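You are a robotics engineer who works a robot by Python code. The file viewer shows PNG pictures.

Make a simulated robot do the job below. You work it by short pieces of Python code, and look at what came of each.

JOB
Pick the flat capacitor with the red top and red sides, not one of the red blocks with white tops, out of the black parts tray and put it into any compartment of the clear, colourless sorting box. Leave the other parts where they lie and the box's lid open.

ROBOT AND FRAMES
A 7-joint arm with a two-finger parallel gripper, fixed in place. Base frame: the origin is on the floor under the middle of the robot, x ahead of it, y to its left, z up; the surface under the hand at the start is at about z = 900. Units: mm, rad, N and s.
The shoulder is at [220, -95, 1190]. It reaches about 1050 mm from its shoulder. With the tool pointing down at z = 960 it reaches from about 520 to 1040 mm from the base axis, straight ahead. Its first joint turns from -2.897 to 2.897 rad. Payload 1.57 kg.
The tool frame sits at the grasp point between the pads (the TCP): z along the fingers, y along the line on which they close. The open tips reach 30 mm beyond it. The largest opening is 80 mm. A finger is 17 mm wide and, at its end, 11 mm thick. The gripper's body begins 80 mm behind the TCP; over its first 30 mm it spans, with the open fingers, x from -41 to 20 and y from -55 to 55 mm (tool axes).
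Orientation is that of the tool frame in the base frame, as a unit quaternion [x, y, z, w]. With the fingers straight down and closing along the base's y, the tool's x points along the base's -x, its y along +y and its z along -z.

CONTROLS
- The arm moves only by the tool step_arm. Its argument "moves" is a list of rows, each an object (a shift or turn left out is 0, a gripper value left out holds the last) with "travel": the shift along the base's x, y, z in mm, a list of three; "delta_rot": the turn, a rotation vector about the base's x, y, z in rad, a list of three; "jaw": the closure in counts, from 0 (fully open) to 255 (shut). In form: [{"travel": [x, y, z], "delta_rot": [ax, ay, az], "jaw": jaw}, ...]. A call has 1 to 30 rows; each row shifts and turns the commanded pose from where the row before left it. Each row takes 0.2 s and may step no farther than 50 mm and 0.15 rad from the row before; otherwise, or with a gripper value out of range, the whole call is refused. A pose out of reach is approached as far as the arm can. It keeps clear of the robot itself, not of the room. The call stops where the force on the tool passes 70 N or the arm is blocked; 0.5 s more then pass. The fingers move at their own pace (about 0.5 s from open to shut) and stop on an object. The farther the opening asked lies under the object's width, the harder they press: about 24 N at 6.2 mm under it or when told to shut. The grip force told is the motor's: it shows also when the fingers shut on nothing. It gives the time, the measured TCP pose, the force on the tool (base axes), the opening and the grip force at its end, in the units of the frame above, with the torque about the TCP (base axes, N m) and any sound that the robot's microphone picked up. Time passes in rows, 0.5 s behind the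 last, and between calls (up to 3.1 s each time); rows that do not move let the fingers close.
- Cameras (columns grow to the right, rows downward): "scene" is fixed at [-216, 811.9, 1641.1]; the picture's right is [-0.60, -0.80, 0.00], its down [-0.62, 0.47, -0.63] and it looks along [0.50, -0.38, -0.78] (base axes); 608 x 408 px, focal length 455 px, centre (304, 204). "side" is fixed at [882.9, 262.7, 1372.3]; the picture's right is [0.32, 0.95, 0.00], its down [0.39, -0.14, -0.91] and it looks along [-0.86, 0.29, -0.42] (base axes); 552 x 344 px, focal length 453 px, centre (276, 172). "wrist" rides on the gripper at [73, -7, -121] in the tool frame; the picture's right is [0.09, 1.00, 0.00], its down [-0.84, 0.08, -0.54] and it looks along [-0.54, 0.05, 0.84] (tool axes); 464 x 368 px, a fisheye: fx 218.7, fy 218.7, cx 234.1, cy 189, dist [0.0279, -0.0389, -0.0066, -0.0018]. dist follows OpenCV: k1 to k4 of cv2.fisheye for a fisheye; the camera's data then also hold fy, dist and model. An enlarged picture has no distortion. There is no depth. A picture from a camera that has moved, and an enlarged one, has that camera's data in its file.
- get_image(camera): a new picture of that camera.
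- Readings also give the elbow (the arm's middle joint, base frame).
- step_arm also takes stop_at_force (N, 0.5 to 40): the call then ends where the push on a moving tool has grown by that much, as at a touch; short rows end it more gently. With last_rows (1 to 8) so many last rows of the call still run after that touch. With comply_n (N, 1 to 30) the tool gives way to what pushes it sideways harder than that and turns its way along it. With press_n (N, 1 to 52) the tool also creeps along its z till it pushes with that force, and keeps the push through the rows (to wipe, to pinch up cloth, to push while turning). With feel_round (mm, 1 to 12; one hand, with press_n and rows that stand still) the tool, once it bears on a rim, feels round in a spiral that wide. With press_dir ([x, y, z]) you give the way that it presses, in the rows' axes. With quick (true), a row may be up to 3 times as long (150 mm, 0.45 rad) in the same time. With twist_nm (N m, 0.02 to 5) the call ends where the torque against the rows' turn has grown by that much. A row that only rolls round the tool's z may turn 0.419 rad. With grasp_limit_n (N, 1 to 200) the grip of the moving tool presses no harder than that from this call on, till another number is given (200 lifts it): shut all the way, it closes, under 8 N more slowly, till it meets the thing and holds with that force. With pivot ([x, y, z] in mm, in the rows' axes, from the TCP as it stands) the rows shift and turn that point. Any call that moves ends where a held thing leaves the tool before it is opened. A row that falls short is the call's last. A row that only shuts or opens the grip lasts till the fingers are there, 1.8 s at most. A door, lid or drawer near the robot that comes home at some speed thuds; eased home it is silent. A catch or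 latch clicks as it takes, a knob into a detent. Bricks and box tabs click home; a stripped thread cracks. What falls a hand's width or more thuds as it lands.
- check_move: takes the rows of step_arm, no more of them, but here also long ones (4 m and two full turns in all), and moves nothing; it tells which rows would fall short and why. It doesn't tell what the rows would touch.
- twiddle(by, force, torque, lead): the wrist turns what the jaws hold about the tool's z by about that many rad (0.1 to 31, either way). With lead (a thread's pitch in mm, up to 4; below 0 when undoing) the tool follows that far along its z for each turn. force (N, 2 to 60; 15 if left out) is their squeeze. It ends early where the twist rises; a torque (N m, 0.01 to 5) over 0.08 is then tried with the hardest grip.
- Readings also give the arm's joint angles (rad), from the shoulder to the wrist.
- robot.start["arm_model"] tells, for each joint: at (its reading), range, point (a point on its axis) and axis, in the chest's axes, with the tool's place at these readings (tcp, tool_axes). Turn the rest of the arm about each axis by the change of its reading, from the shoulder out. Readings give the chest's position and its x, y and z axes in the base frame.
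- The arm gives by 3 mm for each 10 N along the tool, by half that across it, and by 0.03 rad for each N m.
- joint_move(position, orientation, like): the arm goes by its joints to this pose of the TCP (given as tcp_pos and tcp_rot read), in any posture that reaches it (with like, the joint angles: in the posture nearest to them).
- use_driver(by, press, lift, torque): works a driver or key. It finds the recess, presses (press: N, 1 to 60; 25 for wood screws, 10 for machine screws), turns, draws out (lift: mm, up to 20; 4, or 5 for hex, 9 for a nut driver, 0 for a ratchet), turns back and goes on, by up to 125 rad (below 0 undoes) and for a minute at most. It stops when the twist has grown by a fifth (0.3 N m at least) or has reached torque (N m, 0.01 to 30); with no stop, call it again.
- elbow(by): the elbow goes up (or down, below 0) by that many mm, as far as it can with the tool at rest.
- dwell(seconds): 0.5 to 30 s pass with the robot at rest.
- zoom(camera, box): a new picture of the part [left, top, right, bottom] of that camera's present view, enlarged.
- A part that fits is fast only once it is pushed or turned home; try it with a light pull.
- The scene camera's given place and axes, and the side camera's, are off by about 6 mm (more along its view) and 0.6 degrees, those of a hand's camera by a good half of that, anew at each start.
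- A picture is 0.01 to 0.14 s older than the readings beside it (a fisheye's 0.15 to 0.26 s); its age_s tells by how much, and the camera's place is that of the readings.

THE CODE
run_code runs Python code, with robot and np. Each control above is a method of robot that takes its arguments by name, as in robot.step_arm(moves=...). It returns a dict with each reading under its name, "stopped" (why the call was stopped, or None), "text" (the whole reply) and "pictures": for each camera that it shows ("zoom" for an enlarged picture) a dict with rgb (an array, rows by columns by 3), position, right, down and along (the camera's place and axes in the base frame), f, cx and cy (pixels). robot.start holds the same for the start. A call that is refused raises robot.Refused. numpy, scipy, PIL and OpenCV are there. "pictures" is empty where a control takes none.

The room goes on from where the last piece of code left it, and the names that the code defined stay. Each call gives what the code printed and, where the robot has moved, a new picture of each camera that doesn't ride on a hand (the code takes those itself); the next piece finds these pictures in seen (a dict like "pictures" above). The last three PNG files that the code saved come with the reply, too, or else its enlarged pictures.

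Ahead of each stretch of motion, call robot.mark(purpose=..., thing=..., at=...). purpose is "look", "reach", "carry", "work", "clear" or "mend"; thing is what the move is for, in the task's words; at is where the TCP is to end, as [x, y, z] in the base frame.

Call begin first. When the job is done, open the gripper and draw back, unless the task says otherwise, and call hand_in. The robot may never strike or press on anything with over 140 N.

Request:
begin()

```text
The code runs in /workdir/runs/start0.
time_s: 0.0
tcp_pos: [379.5, 459.6, 1170.0]
tcp_rot: [0.0, 1.0, 0.0, 0.0]
contact_force: [-0.4, -0.9, 0.2]
torque: [0.01, 0.03, -0.01]
opening: 80.0
grip_force: 0.0
joint angles: [-1.293, 0.454, -0.003, 1.667, -0.328, 1.199, 0.958]
elbow: [284.4, 123.2, 1563.3]
chest position: [220.6, 0.9, 1190.0]
chest axes: [[1.0, 0.0, -0.0007], [0.0, 1.0, -0.0006], [0.0007, 0.0006, 1.0]]
at 0 s; pictures: scene, side
```

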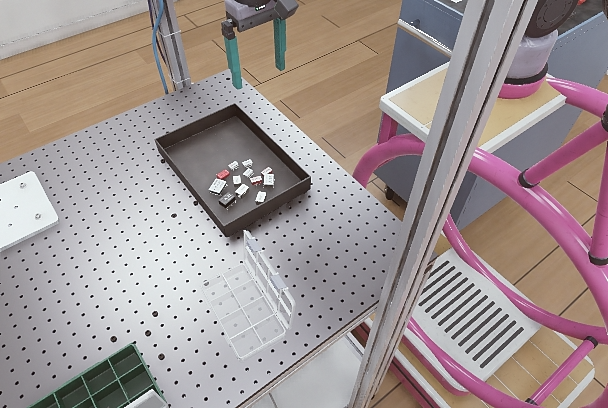

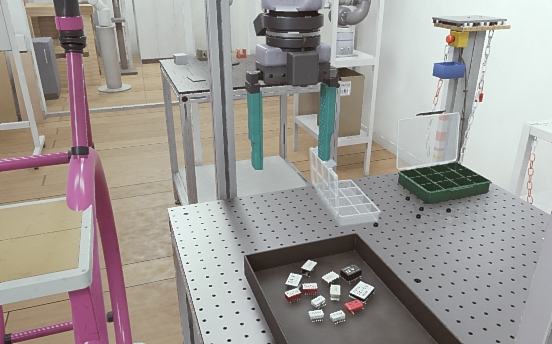

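```python
from PIL import Image
import cv2
print(robot.start.keys())
print(robot.start['arm_model'])
for k,v in robot.start['pictures'].items():
    print(k,{a:b for a,b in v.items() if a!='rgb'})
z1=robot.zoom(camera='scene',box=[195,145,295,220])['pictures']['zoom']
z2=robot.zoom(camera='side',box=[275,250,385,335])['pictures']['zoom']
w=robot.get_image(camera='wrist')['pictures']['wrist']
for z in (z1,z2,w): print({a:b for a,b in z.items() if a!='rgb'}, z['rgb'].shape)
Image.fromarray(z1['rgb']).save('z1.png');Image.fromarray(z2['rgb']).save('z2.png');Image.fromarray(w['rgb']).save('w.png')
```

```text
dict_keys(['stopped', 'text', 'time_s', 'tcp_pos', 'tcp_rot', 'contact_force', 'torque', 'opening', 'grip_force', 'joint angles', 'elbow', 'chest position', 'chest axes', 'pictures', 'arm_model'])
{'at': [-1.29242, 0.45396, -0.00332, 1.66592, -0.32777, 1.19991, 0.95871], 'range': [[-2.86234, 2.86234], [-1.46608, 2.05949], [-2.56563, 2.56563], [0.03491, 2.56563], [-2.86234, 2.86234], [-2.86234, 2.86234], [-3.00197, 3.00197]], 'point': [[-0.8, -95.6, -149.4], [-0.9, -95.7, 0.6], [14.8, -40.8, 117.8], [61.4, 122.4, 373.6], [96.5, 243.8, 343.9], [158.8, 458.6, 207.3], [158.9, 458.6, 137.3]], 'axis': [[0.0007, 0.0006, -1.0], [-0.9615, 0.2747, -0.0005], [0.1198, 0.4211, 0.8991], [-0.9607, 0.2775, -0.002], [0.2378, 0.8196, -0.5212], [-0.7085, 0.4977, -0.5002], [0.0006, 0.0007, -1.0]], 'slides': [False, False, False, False, False, False, False], 'tcp': [159.0, 458.7, -17.7], 'tool_axes': [[-1.0, -0.0002, -0.0006], [-0.0002, 1.0, 0.0007], [0.0006, 0.0007, -1.0]]}
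scene {'position': array([-216. ,  811.9, 1641.1]), 'right': array([-0.6045, -0.7966,  0.    ]), 'down': array([-0.6198,  0.4703, -0.6283]), 'along': array([ 0.5005, -0.3798, -0.778 ]), 'f': 455.3, 'cx': 304.0, 'cy': 204.0, 'age_s': 0.104}
wrist {'position': array([ 307.4,  454. , 1291.1]), 'right': array([-9.230e-02,  9.957e-01,  1.000e-04]), 'down': array([0.8367, 0.0776, 0.5423]), 'along': array([ 0.54  ,  0.0501, -0.8402]), 'f': 218.7, 'cx': 234.1, 'cy': 189.0, 'fy': 218.7, 'dist': array([ 0.0279, -0.0389, -0.0066, -0.0018]), 'model': 'fisheye', 'age_s': 0.227}
side {'position': array([ 882.9,  262.7, 1372.3]), 'right': array([0.3243, 0.9459, 0.    ]), 'down': array([ 0.3944, -0.1352, -0.9089]), 'along': array([-0.8598,  0.2948, -0.417 ]), 'f': 453.2, 'cx': 276.0, 'cy': 172.0, 'age_s': 0.12}
{'position': array([-216. ,  811.9, 1641.1]), 'right': array([-0.6045, -0.7966,  0.    ]), 'down': array([-0.6198,  0.4703, -0.6283]), 'along': array([ 0.5005, -0.3798, -0.778 ]), 'f': 2476.6, 'cx': 625.0, 'cy': 321.0, 'age_s': 0.104} (408, 608, 3)
{'position': array([ 882.9,  262.7, 1372.3]), 'right': array([0.3243, 0.9459, 0.    ]), 'down': array([ 0.3944, -0.1352, -0.9089]), 'along': array([-0.8598,  0.2948, -0.417 ]), 'f': 1834.2, 'cx': 57.5, 'cy': -315.7, 'age_s': 0.12} (344, 552, 3)
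{'position': array([ 307.4,  454. , 1291.1]), 'right': array([-9.230e-02,  9.957e-01,  1.000e-04]), 'down': array([0.8367, 0.0776, 0.5423]), 'along': array([ 0.54  ,  0.0501, -0.8402]), 'f': 218.7, 'cx': 234.1, 'cy': 189.0, 'fy': 218.7, 'dist': array([ 0.0279, -0.0389, -0.0066, -0.0018]), 'model': 'fisheye', 'age_s': 0.227} (368, 464, 3)
at 0 s; pictures: z1.png, z2.png, w.png
```

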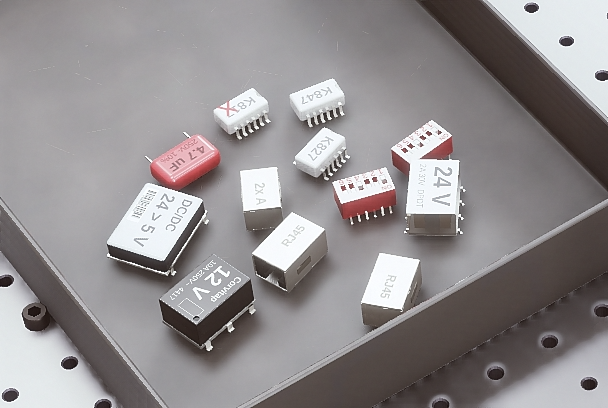

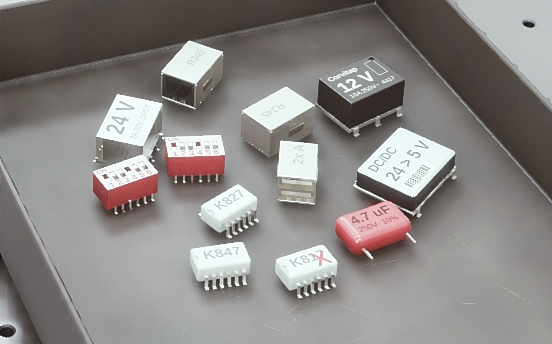

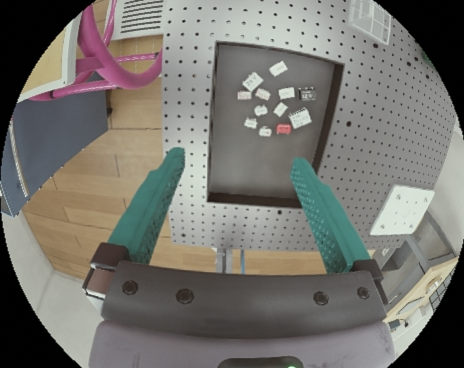

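```python
def ray(c,u,v):
    if c.get('model')=='fisheye':
        K=np.array([[c['f'],0,c['cx']],[0,c['fy'],c['cy']],[0,0,1.]])
        x,y=cv2.fisheye.undistortPoints(np.array([[[u,v]]],float),K,np.array(c['dist']))[0,0]
    else:
        x=(u-c['cx'])/c['f'];y=(v-c['cy'])/c['f']
    d=np.array(c['along'])+x*np.array(c['right'])+y*np.array(c['down'])
    return np.array(c['position'],float),d/np.linalg.norm(d)
def tri(*rs):
    A=np.zeros((3,3));b=np.zeros(3)
    for p,d in rs:
        M=np.eye(3)-np.outer(d,d);A+=M;b+=M@p
    X=np.linalg.solve(A,b)
    return X.round(1),[round(float(np.linalg.norm(np.cross(X-p,d))),1) for p,d in rs]
def onz(c,u,v,z):
    p,d=ray(c,u,v);return p+d*(z-p[2])/d[2]
def proj(c,X):
    q=np.array(X,float)-c['position'];x,y,z=q@c['right'],q@c['down'],q@c['along']
    if c.get('model')=='fisheye':
        r=np.hypot(x,y);t=np.arctan2(r,z);k=c['dist'];td=t*(1+k[0]*t**2+k[1]*t**4+k[2]*t**6+k[3]*t**8)
        return np.array([c['cx']+c['f']*td*x/r,c['cy']+c['fy']*td*y/r])
    return np.array([c['cx']+c['f']*x/z,c['cy']+c['f']*y/z])
def Z(cam,box): return robot.zoom(camera=cam,box=box)['pictures']['zoom']
def save(c,n,s=2):
    im=Image.fromarray(c['rgb']);im.resize((im.width*s,im.height*s),Image.BICUBIC).save(n)
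def info(c): print({a:b for a,b in c.items() if a!='rgb'}, c['rgb'].shape)
print(tri(ray(z1,185,157),ray(z2,373,220),ray(w,284,128)))
print(tri(ray(z1,185,157),ray(z2,373,220)))
w0=w
wz0=Z('wrist',[235,55,335,145]);info(wz0);save(wz0,'a.png')
b1=Z('scene',[180,220,320,370]);info(b1);save(b1,'b.png')
b2=Z('side',[290,140,400,235]);info(b2);save(b2,'c.png')
```

```text
(array([416.3, 548.8, 915.1]), [5.7, 5.5, 7.2])
(array([422.5, 544.6, 915.3]), [2.1, 2.1])
{'position': array([ 307.4,  454. , 1291.1]), 'right': array([-9.230e-02,  9.957e-01,  1.000e-04]), 'down': array([0.8367, 0.0776, 0.5423]), 'along': array([ 0.54  ,  0.0501, -0.8402]), 'f': 807.9, 'cx': -3.6, 'cy': 624.6, 'age_s': 0.227} (464, 464, 3)
{'position': array([-216. ,  811.9, 1641.1]), 'right': array([-0.6045, -0.7966,  0.    ]), 'down': array([-0.6198,  0.4703, -0.6283]), 'along': array([ 0.5005, -0.3798, -0.778 ]), 'f': 1238.3, 'cx': 450.9, 'cy': -43.5, 'age_s': 0.104} (408, 608, 3)
{'position': array([ 882.9,  262.7, 1372.3]), 'right': array([0.3243, 0.9459, 0.    ]), 'down': array([ 0.3944, -0.1352, -0.9089]), 'along': array([-0.8598,  0.2948, -0.417 ]), 'f': 1641.1, 'cx': 26.1, 'cy': 115.9, 'age_s': 0.12} (344, 552, 3)
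at 0 s; pictures: a.png, b.png, c.png
```

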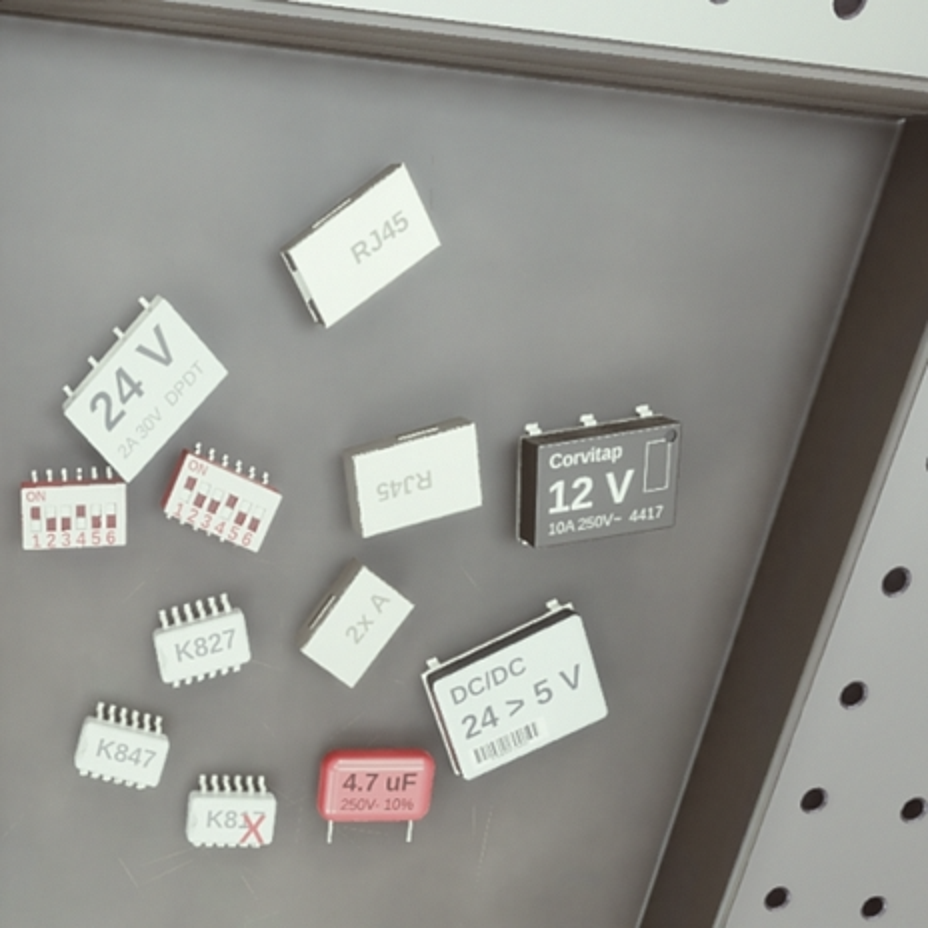

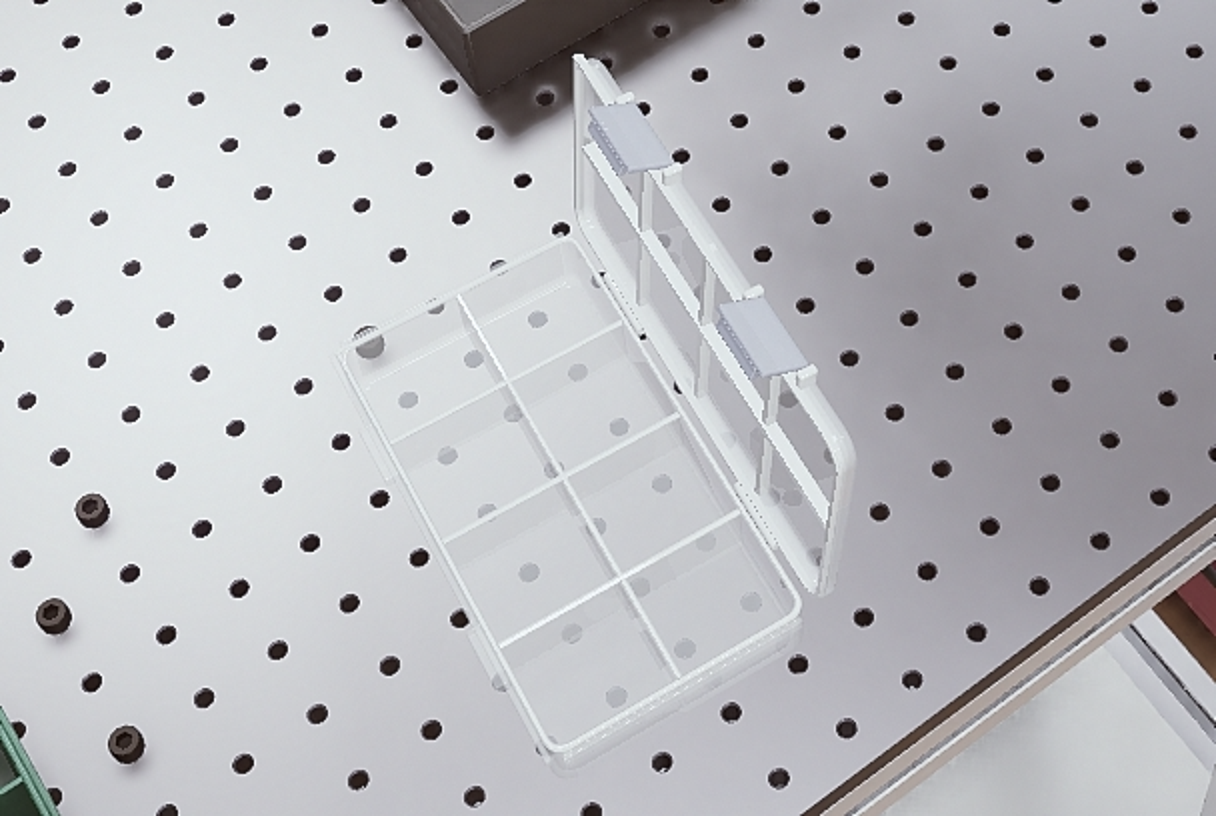

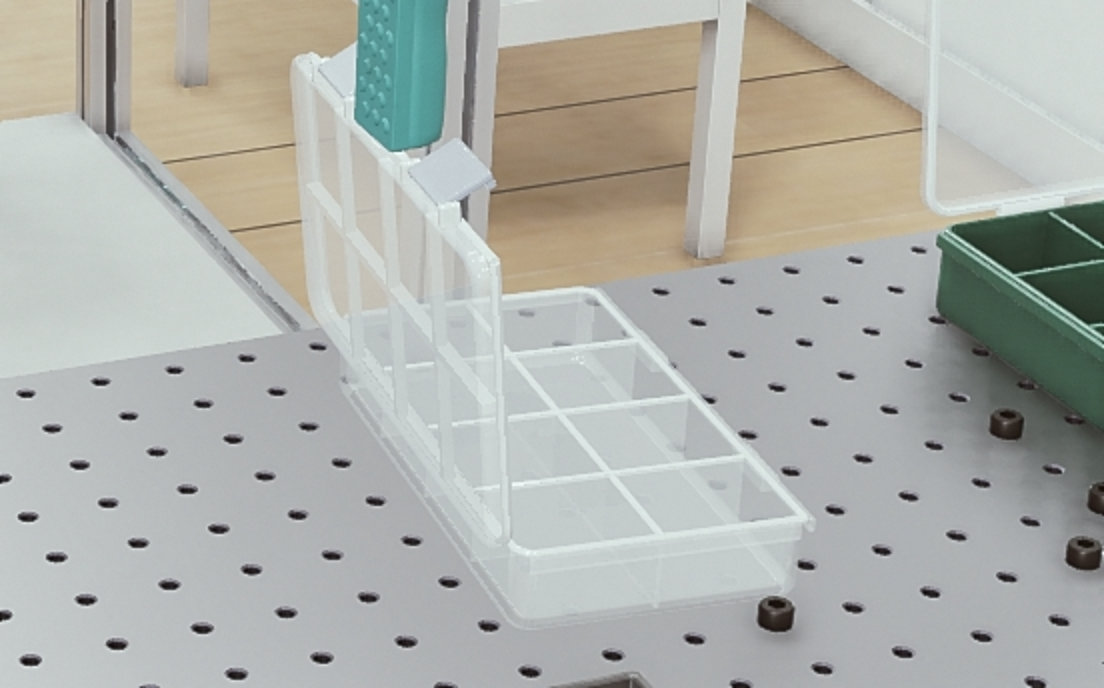

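```python
f1=Z('scene',[200,15,310,95]);info(f1);save(f1,'a.png')
f2=Z('side',[230,85,360,180]);info(f2);save(f2,'b.png')
f3=Z('wrist',[140,120,340,290]);info(f3);save(f3,'c.png')
for n,(u,v) in dict(capTL=(320,750),capTR=(436,752),capBR=(432,822),capBL=(317,820),l1=(330,840),l2=(408,840),A=(352,687),D1=(425,677),D2=(468,780),K=(277,795)).items():
    print(n,onz(wz0,u/2,v/2,910).round(1))
```

```text
{'position': array([-216. ,  811.9, 1641.1]), 'right': array([-0.6045, -0.7966,  0.    ]), 'down': array([-0.6198,  0.4703, -0.6283]), 'along': array([ 0.5005, -0.3798, -0.778 ]), 'f': 2321.8, 'cx': 553.9, 'cy': 963.9, 'age_s': 0.104} (408, 608, 3)
{'position': array([ 882.9,  262.7, 1372.3]), 'right': array([0.3243, 0.9459, 0.    ]), 'down': array([ 0.3944, -0.1352, -0.9089]), 'along': array([-0.8598,  0.2948, -0.417 ]), 'f': 1641.1, 'cx': 207.2, 'cy': 315.0, 'age_s': 0.12} (344, 552, 3)
{'position': array([ 307.4,  454. , 1291.1]), 'right': array([-9.230e-02,  9.957e-01,  1.000e-04]), 'down': array([0.8367, 0.0776, 0.5423]), 'along': array([ 0.54  ,  0.0501, -0.8402]), 'f': 435.7, 'cx': 215.7, 'cy': 190.6, 'age_s': 0.227} (464, 464, 3)
capTL [406.8 540.1 910. ]
capTR [404.7 567.3 910. ]
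capBR [421.2 570.3 910. ]
capBL [423.3 542.8 910. ]
l1 [427.8 546.9 910. ]
l2 [426.1 565.6 910. ]
A [392.  544.5 910. ]
D1 [388.3 560.7 910. ]
D2 [410.5 576.4 910. ]
K [418.2 532.1 910. ]
at 0 s; pictures: a.png, b.png, c.png
```

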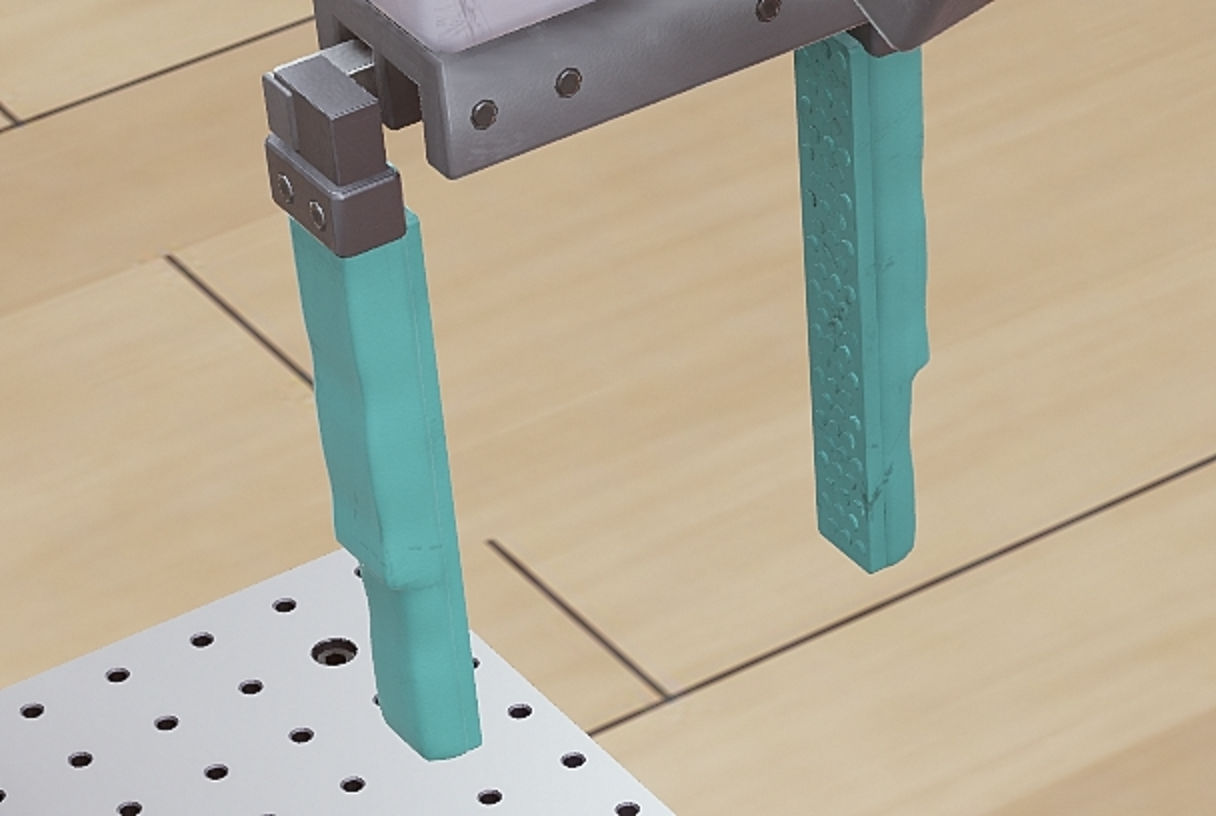

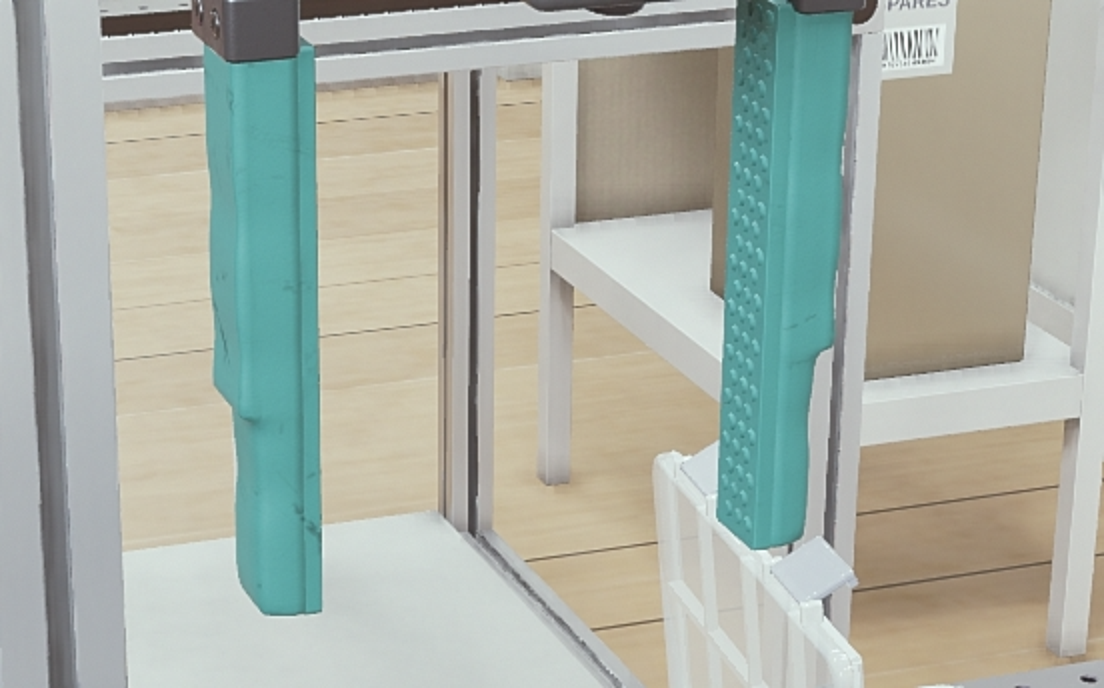

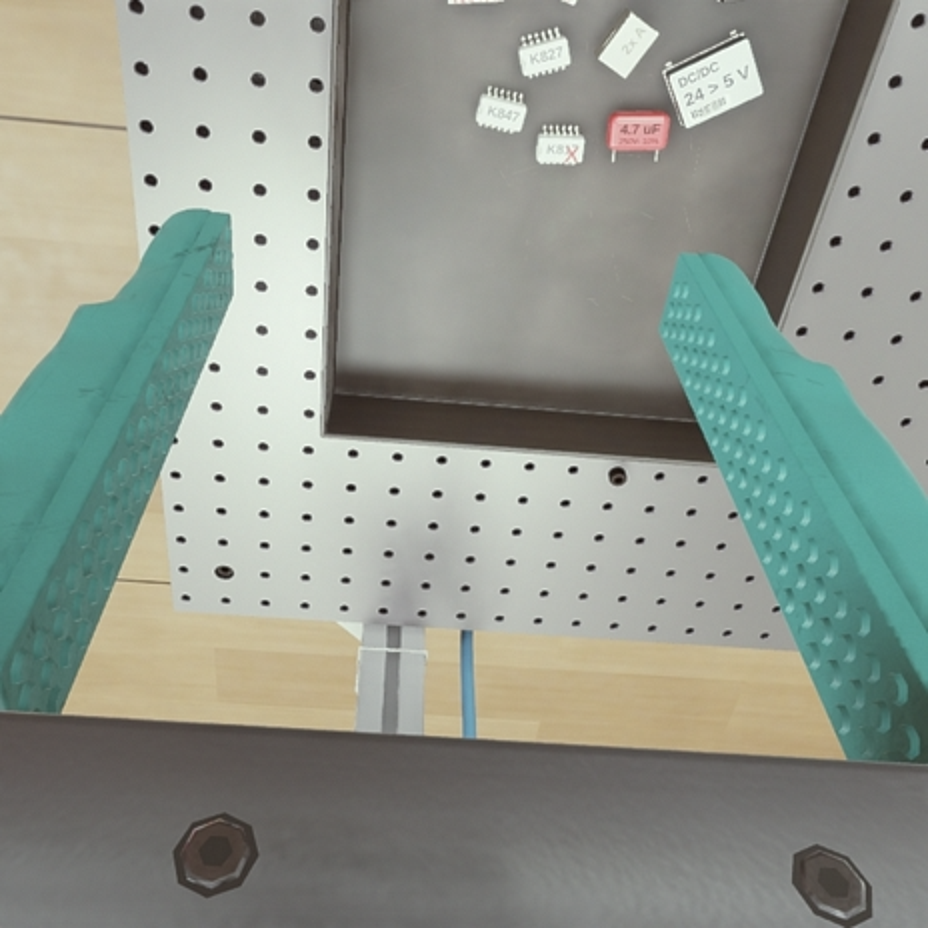

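```python
import scipy.ndimage as ndi
def holes(c,zt=900):
    g=cv2.cvtColor(c['rgb'],cv2.COLOR_RGB2GRAY).astype(np.float32)
    bg=cv2.medianBlur(g.astype(np.uint8),31).astype(np.float32)
    m=(g<0.6*bg)&(bg>110)
    lab,n=ndi.label(m);out=[]
    for i,s in enumerate(ndi.find_objects(lab)):
        ys,xs=np.nonzero(lab[s]==i+1);ys=ys+s[0].start;xs=xs+s[1].start
        if len(xs)<6 or xs.min()<2 or ys.min()<2 or xs.max()>g.shape[1]-3 or ys.max()>g.shape[0]-3 or len(xs)>500: continue
        P=np.array([onz(c,x+.5,y+.5,zt)[:2] for x,y in zip(xs,ys)])
        ev=np.sqrt(np.maximum(np.linalg.eigvalsh(np.cov(P.T)),0))*4
        if ev[0]>4.5 and ev[1]<8.5: out.append((xs.mean()+.5,ys.mean()+.5))
    return out
views={'scene':[Z('scene',b) for b in ([0,100,200,235],[130,70,330,205],[220,150,420,285],[0,220,200,355],[170,260,370,395])],
 'side':[Z('side',b) for b in ([160,190,330,300],[170,250,320,344],[380,190,552,300],[390,245,552,344])],
 'wrist':[Z('wrist',b) for b in ([160,10,260,110],[160,100,260,200],[260,0,360,100],[310,50,410,150],[290,130,390,230],[190,170,290,260])]}
H={k:[(c,holes(c)) for c in v] for k,v in views.items()}
img=np.full((1000,1000,3),255,np.uint8)
col={'scene':(255,0,0),'side':(0,160,0),'wrist':(0,0,255)}
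for k in H:
    print(k,[len(h) for c,h in H[k]])
    for c,h in H[k]:
        for u,v in h:
            P=onz(c,u,v,900);cv2.circle(img,(int((P[1]-300)*1.3),int((P[0]-0)*1.3)),2,col[k],-1)
Image.fromarray(img).save('a.png')
tcp0=np.array(robot.start['tcp_pos'])
for c,n in ((f1,'scene'),(f2,'side'),(f3,'wrist')):
    print(n,[( (sx,sy),(2*proj(c,tcp0+[sx*8.5,sy*40,-30])).round(0)) for sx in(-1,1) for sy in (-1,1)])
```

```text
scene [171, 128, 101, 140, 75]
side [115, 38, 38, 45]
wrist [38, 28, 79, 129, 80, 69]
scene [((-1, -1), array([872., 626.])), ((-1, 1), array([494., 794.])), ((1, -1), array([817., 581.])), ((1, 1), array([441., 746.]))]
side [((-1, -1), array([315., 563.])), ((-1, 1), array([729., 507.])), ((1, -1), array([345., 600.])), ((1, 1), array([767., 541.]))]
wrist [((-1, -1), array([212., 210.])), ((-1, 1), array([642., 247.])), ((1, -1), array([216., 293.])), ((1, 1), array([623., 326.]))]
at 0 s; pictures: a.png
```

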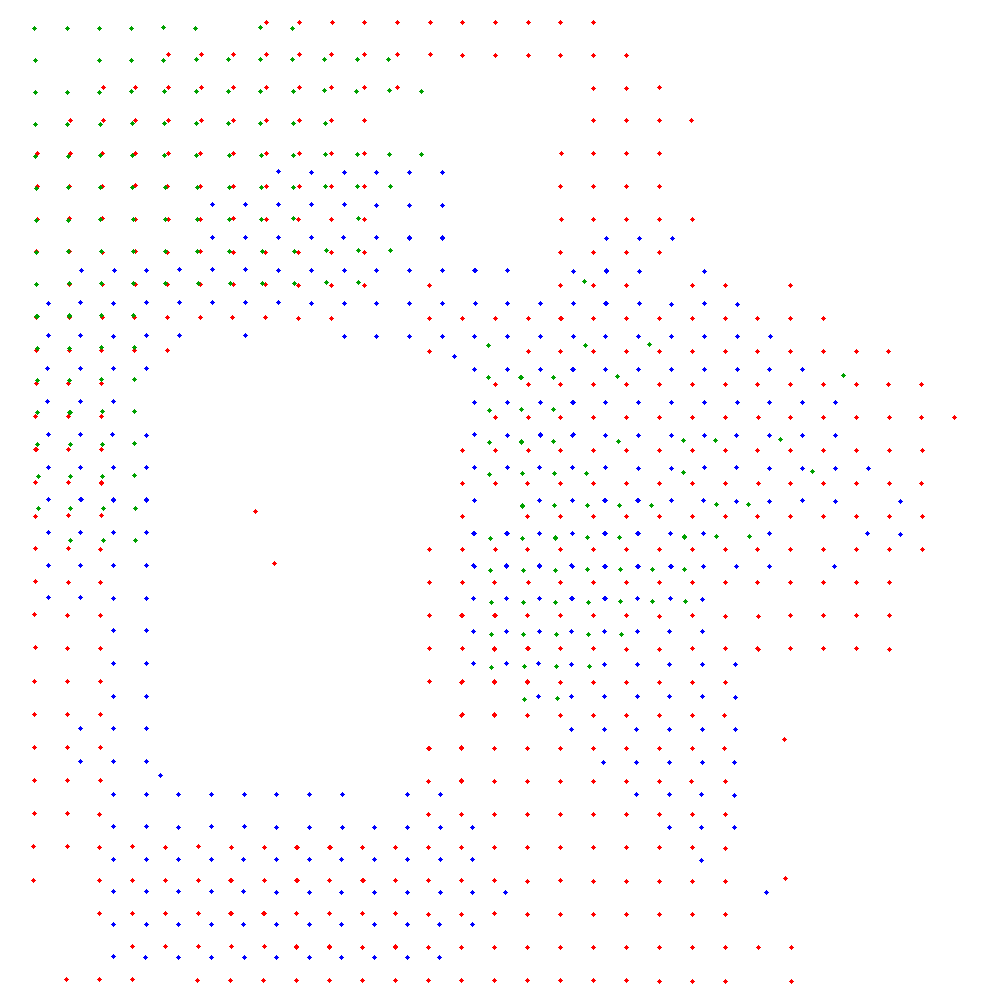

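```python
from scipy.spatial.transform import Rotation as Rot
from scipy.optimize import least_squares
seed={'scene':(284/1.3,300+69/1.3),'side':(284/1.3,300+69/1.3),'wrist':(270/1.3,300+81/1.3)}
OBS={}
for k in H:
    L=[(c,u,v) for c,h in H[k] for u,v in h]
    P=np.array([onz(c,u,v,900)[:2] for c,u,v in L]);N=np.array([[(u-c['cx'])/c['f'],(v-c['cy'])/c['f']] for c,u,v in L])
    G=(P-seed[k])/25;d=np.linalg.norm(P-seed[k],axis=1)
    for rad in (90,150,250,400,600,1200):
        I=np.round(G);ok=(d<rad)&(np.abs(G-I).max(1)<0.15)
        Hm,_=cv2.findHomography(P[ok],I[ok],0);G=cv2.perspectiveTransform(P[None],Hm)[0]
    I=np.round(G);ok=np.abs(G-I).max(1)<0.03
    OBS[k]=(I[ok],N[ok]);print(k,ok.sum(),len(ok),(G-I)[ok].std(0)*25)
fing={'scene':(f1,{(-1,-1):(870,573),(1,-1):(819,531),(-1,1):(482,745)}),
'side':(f2,{(1,-1):(322,611),(-1,1):(718,519),(1,1):(752,549)}),
'wrist':(f3,{(-1,-1):(229,214),(1,-1):(233,293),(-1,1):(680,253),(1,1):(659,329)})}
cams=['scene','side','wrist'];C0=robot.start['pictures']
def axes(c):
    M=np.array([c['right'],c['down'],c['along']]).T;U,_,V=np.linalg.svd(M);return U@V
def pn(p,R,X):
    q=(np.atleast_2d(X)-p)@R;return q[:,:2]/q[:,2:]
def gridpts(g,I):
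    cs,sn=np.cos(g[3]),np.sin(g[3]);return np.c_[g[0]+g[4]*(cs*I[:,0]-sn*I[:,1]),g[1]+g[4]*(sn*I[:,0]+cs*I[:,1]),np.full(len(I),g[2])]
def res(x,show=False):
    r=[];g=x[18:23];hw,ho,tz=x[23:26]
    for i,k in enumerate(cams):
        dp,dr=x[6*i:6*i+3],x[6*i+3:6*i+6]
        p=C0[k]['position']+dp;R=Rot.from_rotvec(dr).as_matrix()@axes(C0[k])
        I,N=OBS[k];e=(pn(p,R,gridpts(g,I))-N)*(1300 if k!='wrist' else 800);r.append(e.ravel()/0.5)
        c,o=fing[k];ef=[]
        for (sx,sy),(u,v) in o.items():
            ef.append(pn(p,R,tcp0+[sx*hw,sy*ho,-tz])[0]*c['f']+[c['cx']-u/2,c['cy']-v/2])
        r.append(np.ravel(ef)/0.8)
        s=(6,0.0105) if k!='wrist' else (3.5,0.006)
        r+= [dp/s[0],dr/s[1]]
        if show: print(k,dp.round(1),np.degrees(dr).round(2),e.std(0).round(2),np.round(ef,1).tolist())
    r.append([(g[2]-900)/10,(g[4]-25)/0.1,(hw-8.5)/1,(ho-40)/0.5,(tz-30)/0.7])
    return np.concatenate(r)
x0=np.r_[np.zeros(18),214,357,900,0,25,8.5,40,30]
S=least_squares(res,x0,x_scale='jac');res(S.x,True);print(S.x[18:].round(3))
print(np.sqrt(np.diag(np.linalg.inv(S.jac.T@S.jac)))[12:].round(3))
```

```text
scene 611 615 [0.11422981 0.10249913]
side 236 236 [0.13222162 0.09373818]
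wrist 419 423 [0.12914214 0.14522587]
scene [ 1.8  2.3 -4.5] [-0.09  0.43 -0.04] [0.17 0.12] [[0.3, 0.3], [0.2, 0.1], [0.1, -0.4]]
side [ 0.1 -0.3 -0.7] [ 0.04  0.31 -0.38] [0.11 0.12] [[0.0, 0.1], [-0.7, -0.3], [0.3, 0.4]]
wrist [ 1.4 -5.1 -4.3] [ 0.01 -0.18  0.08] [0.35 0.41] [[0.6, 0.1], [-0.0, 0.1], [-0.1, 0.3], [0.2, -0.1]]
[ 2.11471e+02  3.58242e+02  8.99273e+02 -1.00000e-03  2.49950e+01
  7.92500e+00  4.08580e+01  2.97520e+01]
[0.263 0.209 0.805 0.    0.    0.002 0.595 0.531 1.059 0.002 0.079 0.125
 0.159 0.677]
at 0 s; pictures: none, as the robot has not moved
```

```python
COR={k:(S.x[6*i:6*i+3],Rot.from_rotvec(S.x[6*i+3:6*i+6]).as_matrix()) for i,k in enumerate(cams)}
R0=Rot.from_quat(robot.start['tcp_rot']).as_matrix()
Aw0=axes(C0['wrist'])
def fix(c,k):
    c=dict(c);dp,dR=COR[k];A=axes(c)
    if k=='wrist':
        T=A@Aw0.T;dp=T@dp;dR=T@dR@T.T
    A=dR@A;c['position']=c['position']+dp;c['right'],c['down'],c['along']=A.T
    return c
def ZF(k,b): return fix(Z(k,b),k)
cs=ZF('scene',[200,155,250,195]);cd=ZF('side',[325,280,380,320]);cw=ZF('wrist',[260,98,316,148])
for c in (cs,cd,cw): print(c['f'],c['rgb'].shape)
def crop(c,X,half,n,size=1000):
    u,v=proj(c,X);u0,v0=u-half,v-half;s=size/(2*half)
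    im=Image.fromarray(c['rgb']).transform((size,size),Image.AFFINE,(1/s,0,u0,0,1/s,v0),Image.BICUBIC)
    d=dict(c);d['rgb']=np.array(im);d['f']=c['f']*s;d['cx']=(c['cx']-u0)*s;d['cy']=(c['cy']-v0)*s
    if n: im.save(n)
    return d
Xc=[410,552,910]
ks=crop(cs,Xc,110,'a.png');kd=crop(cd,Xc,140,'b.png');kw=crop(cw,Xc,140,'c.png')
```

```text
4643.6 (408, 608, 3)
3897.6 (344, 552, 3)
1565.4 (464, 464, 3)
at 0 s; pictures: a.png, b.png, c.png
```

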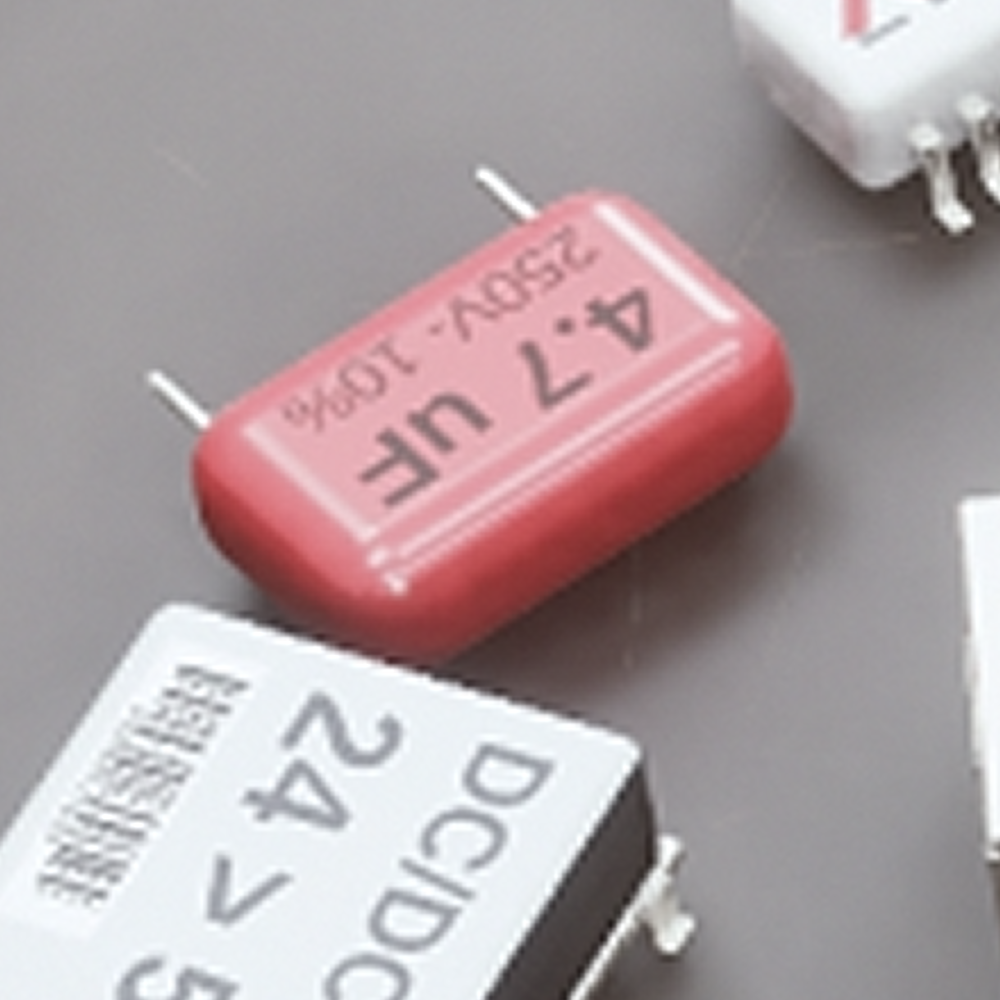

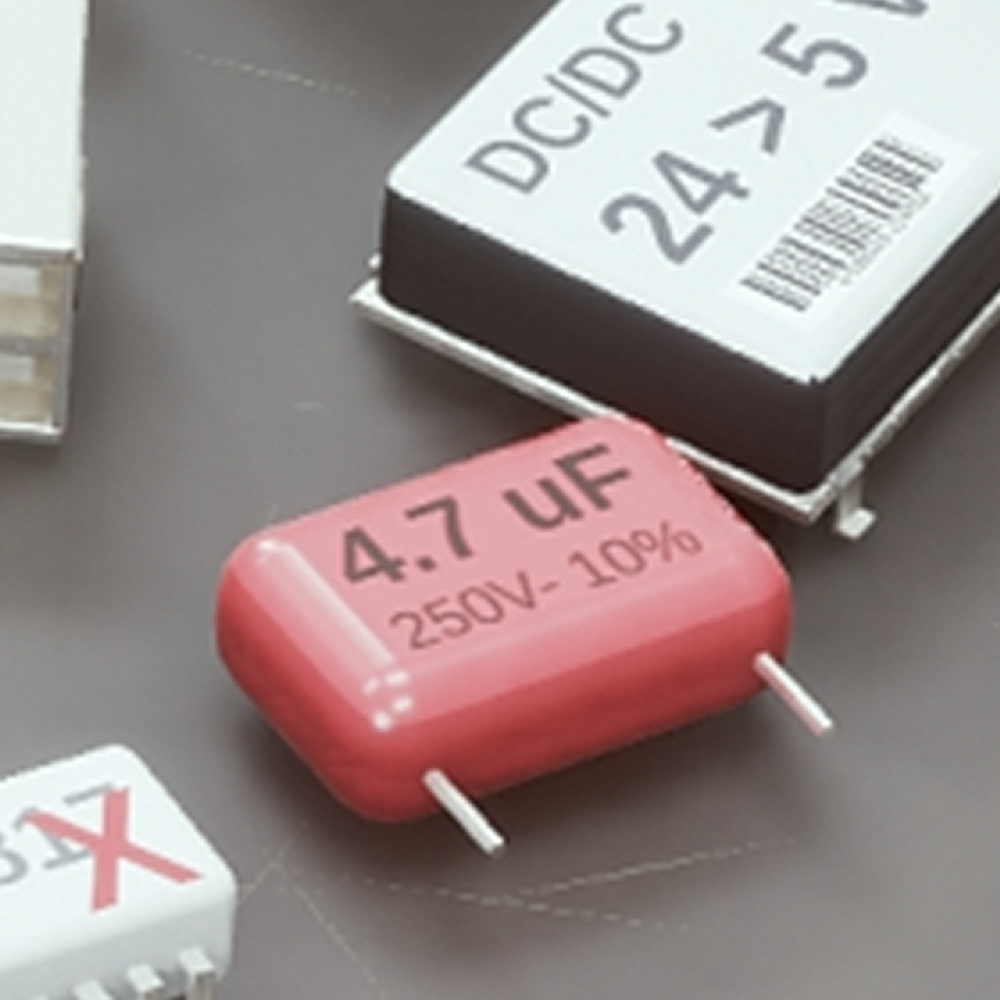

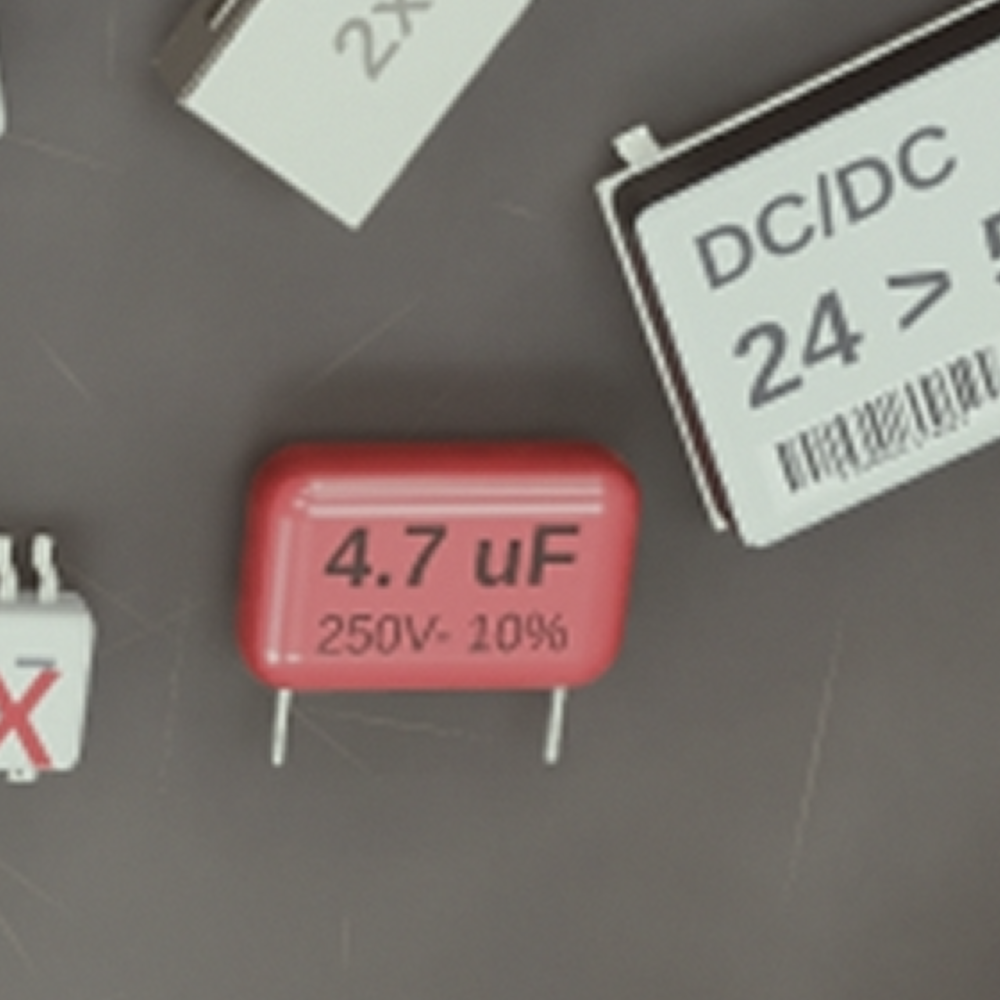

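```python
def T(s=None,d=None,w=None):
    return tri(*[ray(c,*p) for c,p in ((ks,s),(kd,d),(kw,w)) if p])
print('lead1 tip',T((482,173),(497,848),(278,763)))
print('lead2 tip',T((154,377),(826,728),(550,761)))
print('lead1 root',T(None,(430,775),(286,688)))
print('lead2 root',T(None,(760,658),(560,687)))
print('dot',T((571,328),(418,566),(385,579)))
print('F top right',T((388,503),(629,449),(579,527)))
print('DC top corner near',T((168,600),(820,385),(748,551)))
print('DC top corner far',T((642,745),(385,183),(635,212)))
print('DC base corner near',T(None,(812,515),(716,530)))
print('DC base corner far',T(None,(352,298),(597,187)))
print('2xA corner',T((961,499),(78,250),(355,229)))
print('scratch',T((630,667),(295,405),None), T(None,(308,405),(400,310)))
# floor height by matching scratches
def ortho(c,z,x0,x1,y0,y1,s):
    xs=x0+(np.arange(int((x1-x0)*s))+.5)/s;ys=y0+(np.arange(int((y1-y0)*s))+.5)/s
    X,Y=np.meshgrid(xs,ys,indexing='ij');q=(np.stack([X,Y,np.full_like(X,z)],-1)-c['position'])@axes(c)
    return cv2.remap(c['rgb'],(c['cx']-.5+c['f']*q[...,0]/q[...,2]).astype(np.float32),(c['cy']-.5+c['f']*q[...,1]/q[...,2]).astype(np.float32),cv2.INTER_CUBIC)
def hp(a):
    g=a.astype(np.float32).mean(2);return cv2.GaussianBlur(g,(0,0),1.5)-cv2.GaussianBlur(g,(0,0),5)
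for z in np.arange(899,907,0.5):
    a=hp(ortho(cd,z,430,445,535,580,6));b=hp(ortho(cw,z,430,445,535,580,6))
    print(z,round(float(np.corrcoef(a[12:-12].ravel(),b[12:-12].ravel())[0,1]),2),end='; ')
B1=fix(b1,'scene');B2=fix(b2,'side')
print()
for n,p,q in [('x1',(510,383),(609,473)),('x2',(565,477),(558,411)),('x3',(622,579),(513,354)),('mid near end',(459,295),(662,535)),('out1',(391,443),(745,458)),('out2',(444,543),(689,398)),('out3',(499,646),(636,340)),('lid top near',(580,57),(492,250)),('lid top far',(848,445),(300,57))]:
    print(n,tri(ray(B1,p[0]/2,p[1]/2),ray(B2,q[0]/2,q[1]/2)))
```

```text
lead1 tip (array([429.9, 541.3, 908.1]), [0.0, 0.0, 0.1])
lead2 tip (array([427.9, 560.2, 908.1]), [0.1, 0.0, 0.1])
lead1 root (array([424.5, 540.7, 908.2]), [0.1, 0.1])
lead2 root (array([422.7, 559.5, 908.4]), [0.0, 0.0])
dot (array([415.3, 544.7, 912.3]), [0.0, 0.2, 0.2])
F top right (array([411. , 557.5, 912.3]), [0.4, 0.8, 0.5])
DC top corner near (array([411. , 568.6, 913.3]), [0.1, 0.3, 0.2])
DC top corner far (array([390.2, 555.7, 913.2]), [0.2, 0.1, 0.2])
DC base corner near (array([411.8, 568.5, 905.8]), [0.2, 0.2])
DC base corner far (array([390.1, 554.6, 906.2]), [0.1, 0.1])
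2xA corner (array([392.3, 537.2, 915.7]), [0.1, 0.2, 0.2])
scratch (array([398.5, 549.6, 907.3]), [2.4, 2.4]) (array([399.3, 544.9, 908.7]), [2.0, 2.0])
899.0 -0.01; 899.5 -0.04; 900.0 -0.03; 900.5 -0.0; 901.0 -0.01; 901.5 0.0; 902.0 -0.0; 902.5 0.03; 903.0 0.01; 903.5 -0.02; 904.0 -0.05; 904.5 -0.01; 905.0 0.02; 905.5 0.06; 906.0 -0.01; 906.5 -0.03; 
x1 (array([159.1, 683. , 924.1]), [0.2, 0.2])
x2 (array([120.7, 686.5, 924.6]), [0.3, 0.3])
x3 (array([ 82.1, 690.9, 924.5]), [0.5, 0.5])
mid near end (array([196.3, 679.5, 924.6]), [0.2, 0.2])
out1 (array([163.8, 723.9, 924. ]), [0.4, 0.4])
out2 (array([124.9, 727.7, 923.8]), [0.4, 0.4])
out3 (array([ 86.3, 731.3, 924.6]), [0.1, 0.1])
lid top near (array([ 192.1,  624.6, 1017.2]), [0.0, 0.0])
lid top far (array([  40.2,  635.5, 1013.5]), [0.4, 0.4])
at 0 s; pictures: none, as the robot has not moved
```

```python
def redhull(c):
    a=c['rgb'].astype(np.float32);m=(a[...,0]-(a[...,1]+a[...,2])/2)>32
    lab,n=ndi.label(m);i=np.argmax(ndi.sum(m,lab,range(1,n+1)))+1
    ys,xs=np.nonzero(lab==i);return cv2.convexHull(np.c_[xs+.5,ys+.5].astype(np.float32))[:,0]
ang=np.linspace(0,2*np.pi,120,endpoint=False);D=np.c_[np.cos(ang),np.sin(ang)]
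def capres(p,cs_,hs):
    x,y,zt,yaw,W,L,Hh,r=p;out=[]
    n=np.array([np.cos(yaw),np.sin(yaw),0]);t=np.array([-n[1],n[0],0])
    P=np.array([np.array([x,y,zt-Hh/2+k*(Hh/2-r)])+i*(W/2-r)*n+j*(L/2-r)*t for i in(-1,1) for j in(-1,1) for k in(-1,1)])
    for c,h in zip(cs_,hs):
        uv=np.array([proj(c,X) for X in P]);sc=c['f']/((P.mean(0)-c['position'])@c['along'])
        m=(uv.mean(0)-[c['cx'],c['cy']])/c['f']
        out.append(((uv@D.T).max(0)+r*sc*np.sqrt(1+(D@m)**2)-(h@D.T).max(0))/sc)
    return np.concatenate(out)
hs=[redhull(c) for c in (ks,kd,kw)]
F=least_squares(capres,[415.5,549.3,912.3,.1,16,26,9,3],args=((ks,kd,kw),hs),loss='soft_l1',f_scale=0.15);print(F.x.round(3),F.fun.std())
g1=ZF('side',[200,0,400,125]);save(g1,'a.png');g2=ZF('scene',[190,0,340,100]);save(g2,'b.png')
print('latch',tri(ray(B1,590/2,110/2),ray(B2,494/2,180/2)),tri(ray(B1,632/2,172/2),ray(B2,455/2,140/2)))
for yaw in (-84,96):
    r=robot.check_move(moves=[{'travel':[36,90,-160],'delta_rot':[0,0,np.radians(yaw)]},{'travel':[0,0,-76]},{'travel':[0,0,70]},{'travel':[-130,150,0],'delta_rot':[0,0,-0.2]},{'travel':[-105,0,0]},{'travel':[0,0,-70]}]);print(yaw,r['text'])
```

```text
[4.15516e+02 5.49383e+02 9.12534e+02 9.70000e-02 1.63420e+01 2.62360e+01
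 9.31200e+00 3.86000e+00] 0.35650215653083905
latch (array([ 168.7,  635.7, 1025.7]), [0.5, 0.5]) (array([ 142.3,  637.5, 1026.5]), [0.0, 0.0])
-84 every row is in reach
96 every row is in reach
at 0 s; pictures: scene, side, a.png, b.png
```

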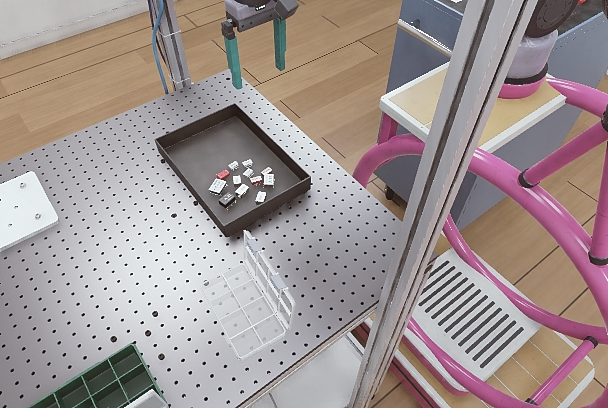

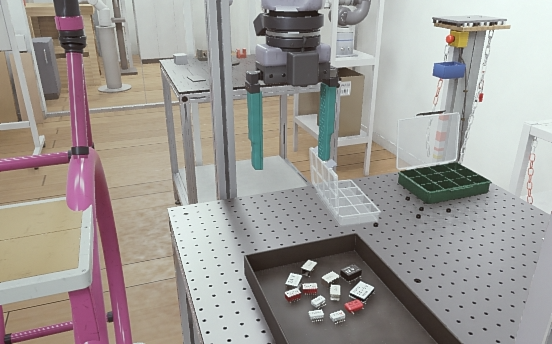

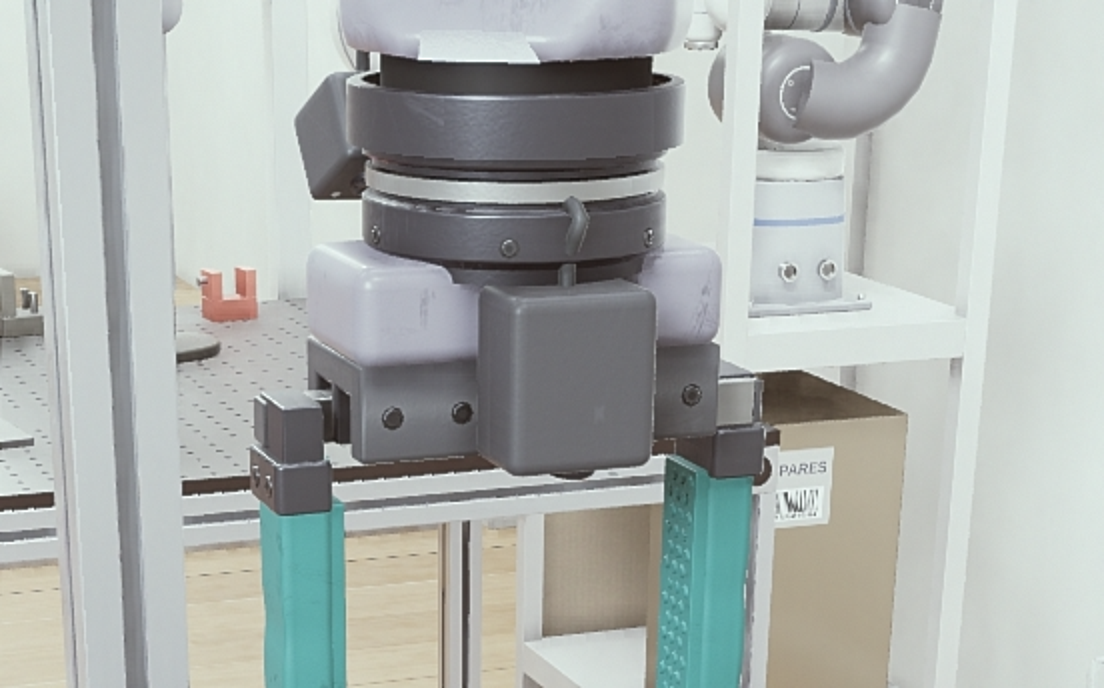

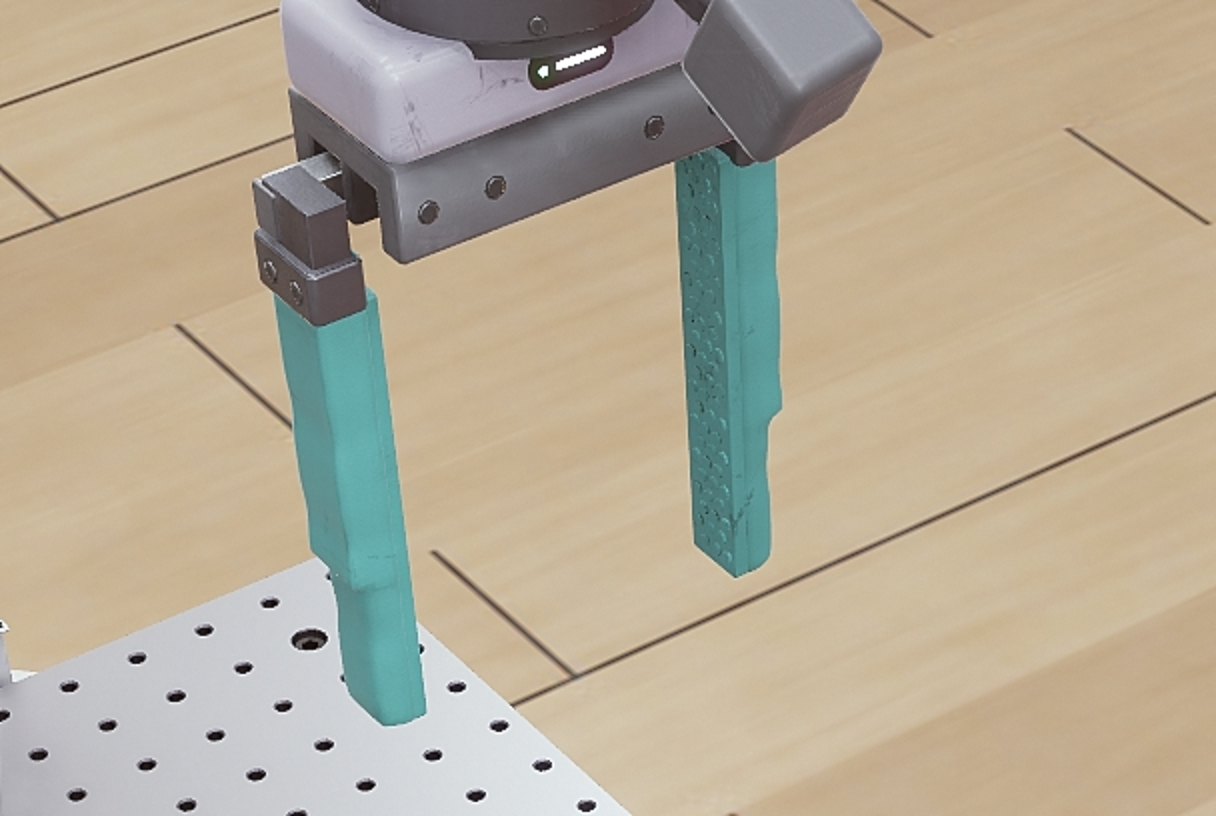

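```python
bs=ZF('scene',[195,265,270,325]);bd=ZF('side',[325,185,390,230])
save(bs,'a.png');save(bd,'b.png')
o=np.hstack([ortho(c,924.4,110,215,660,735,9) for c in (bs,bd)]);Image.fromarray(o).save('c.png')
```

```text
at 0 s; pictures: a.png, b.png, c.png
```

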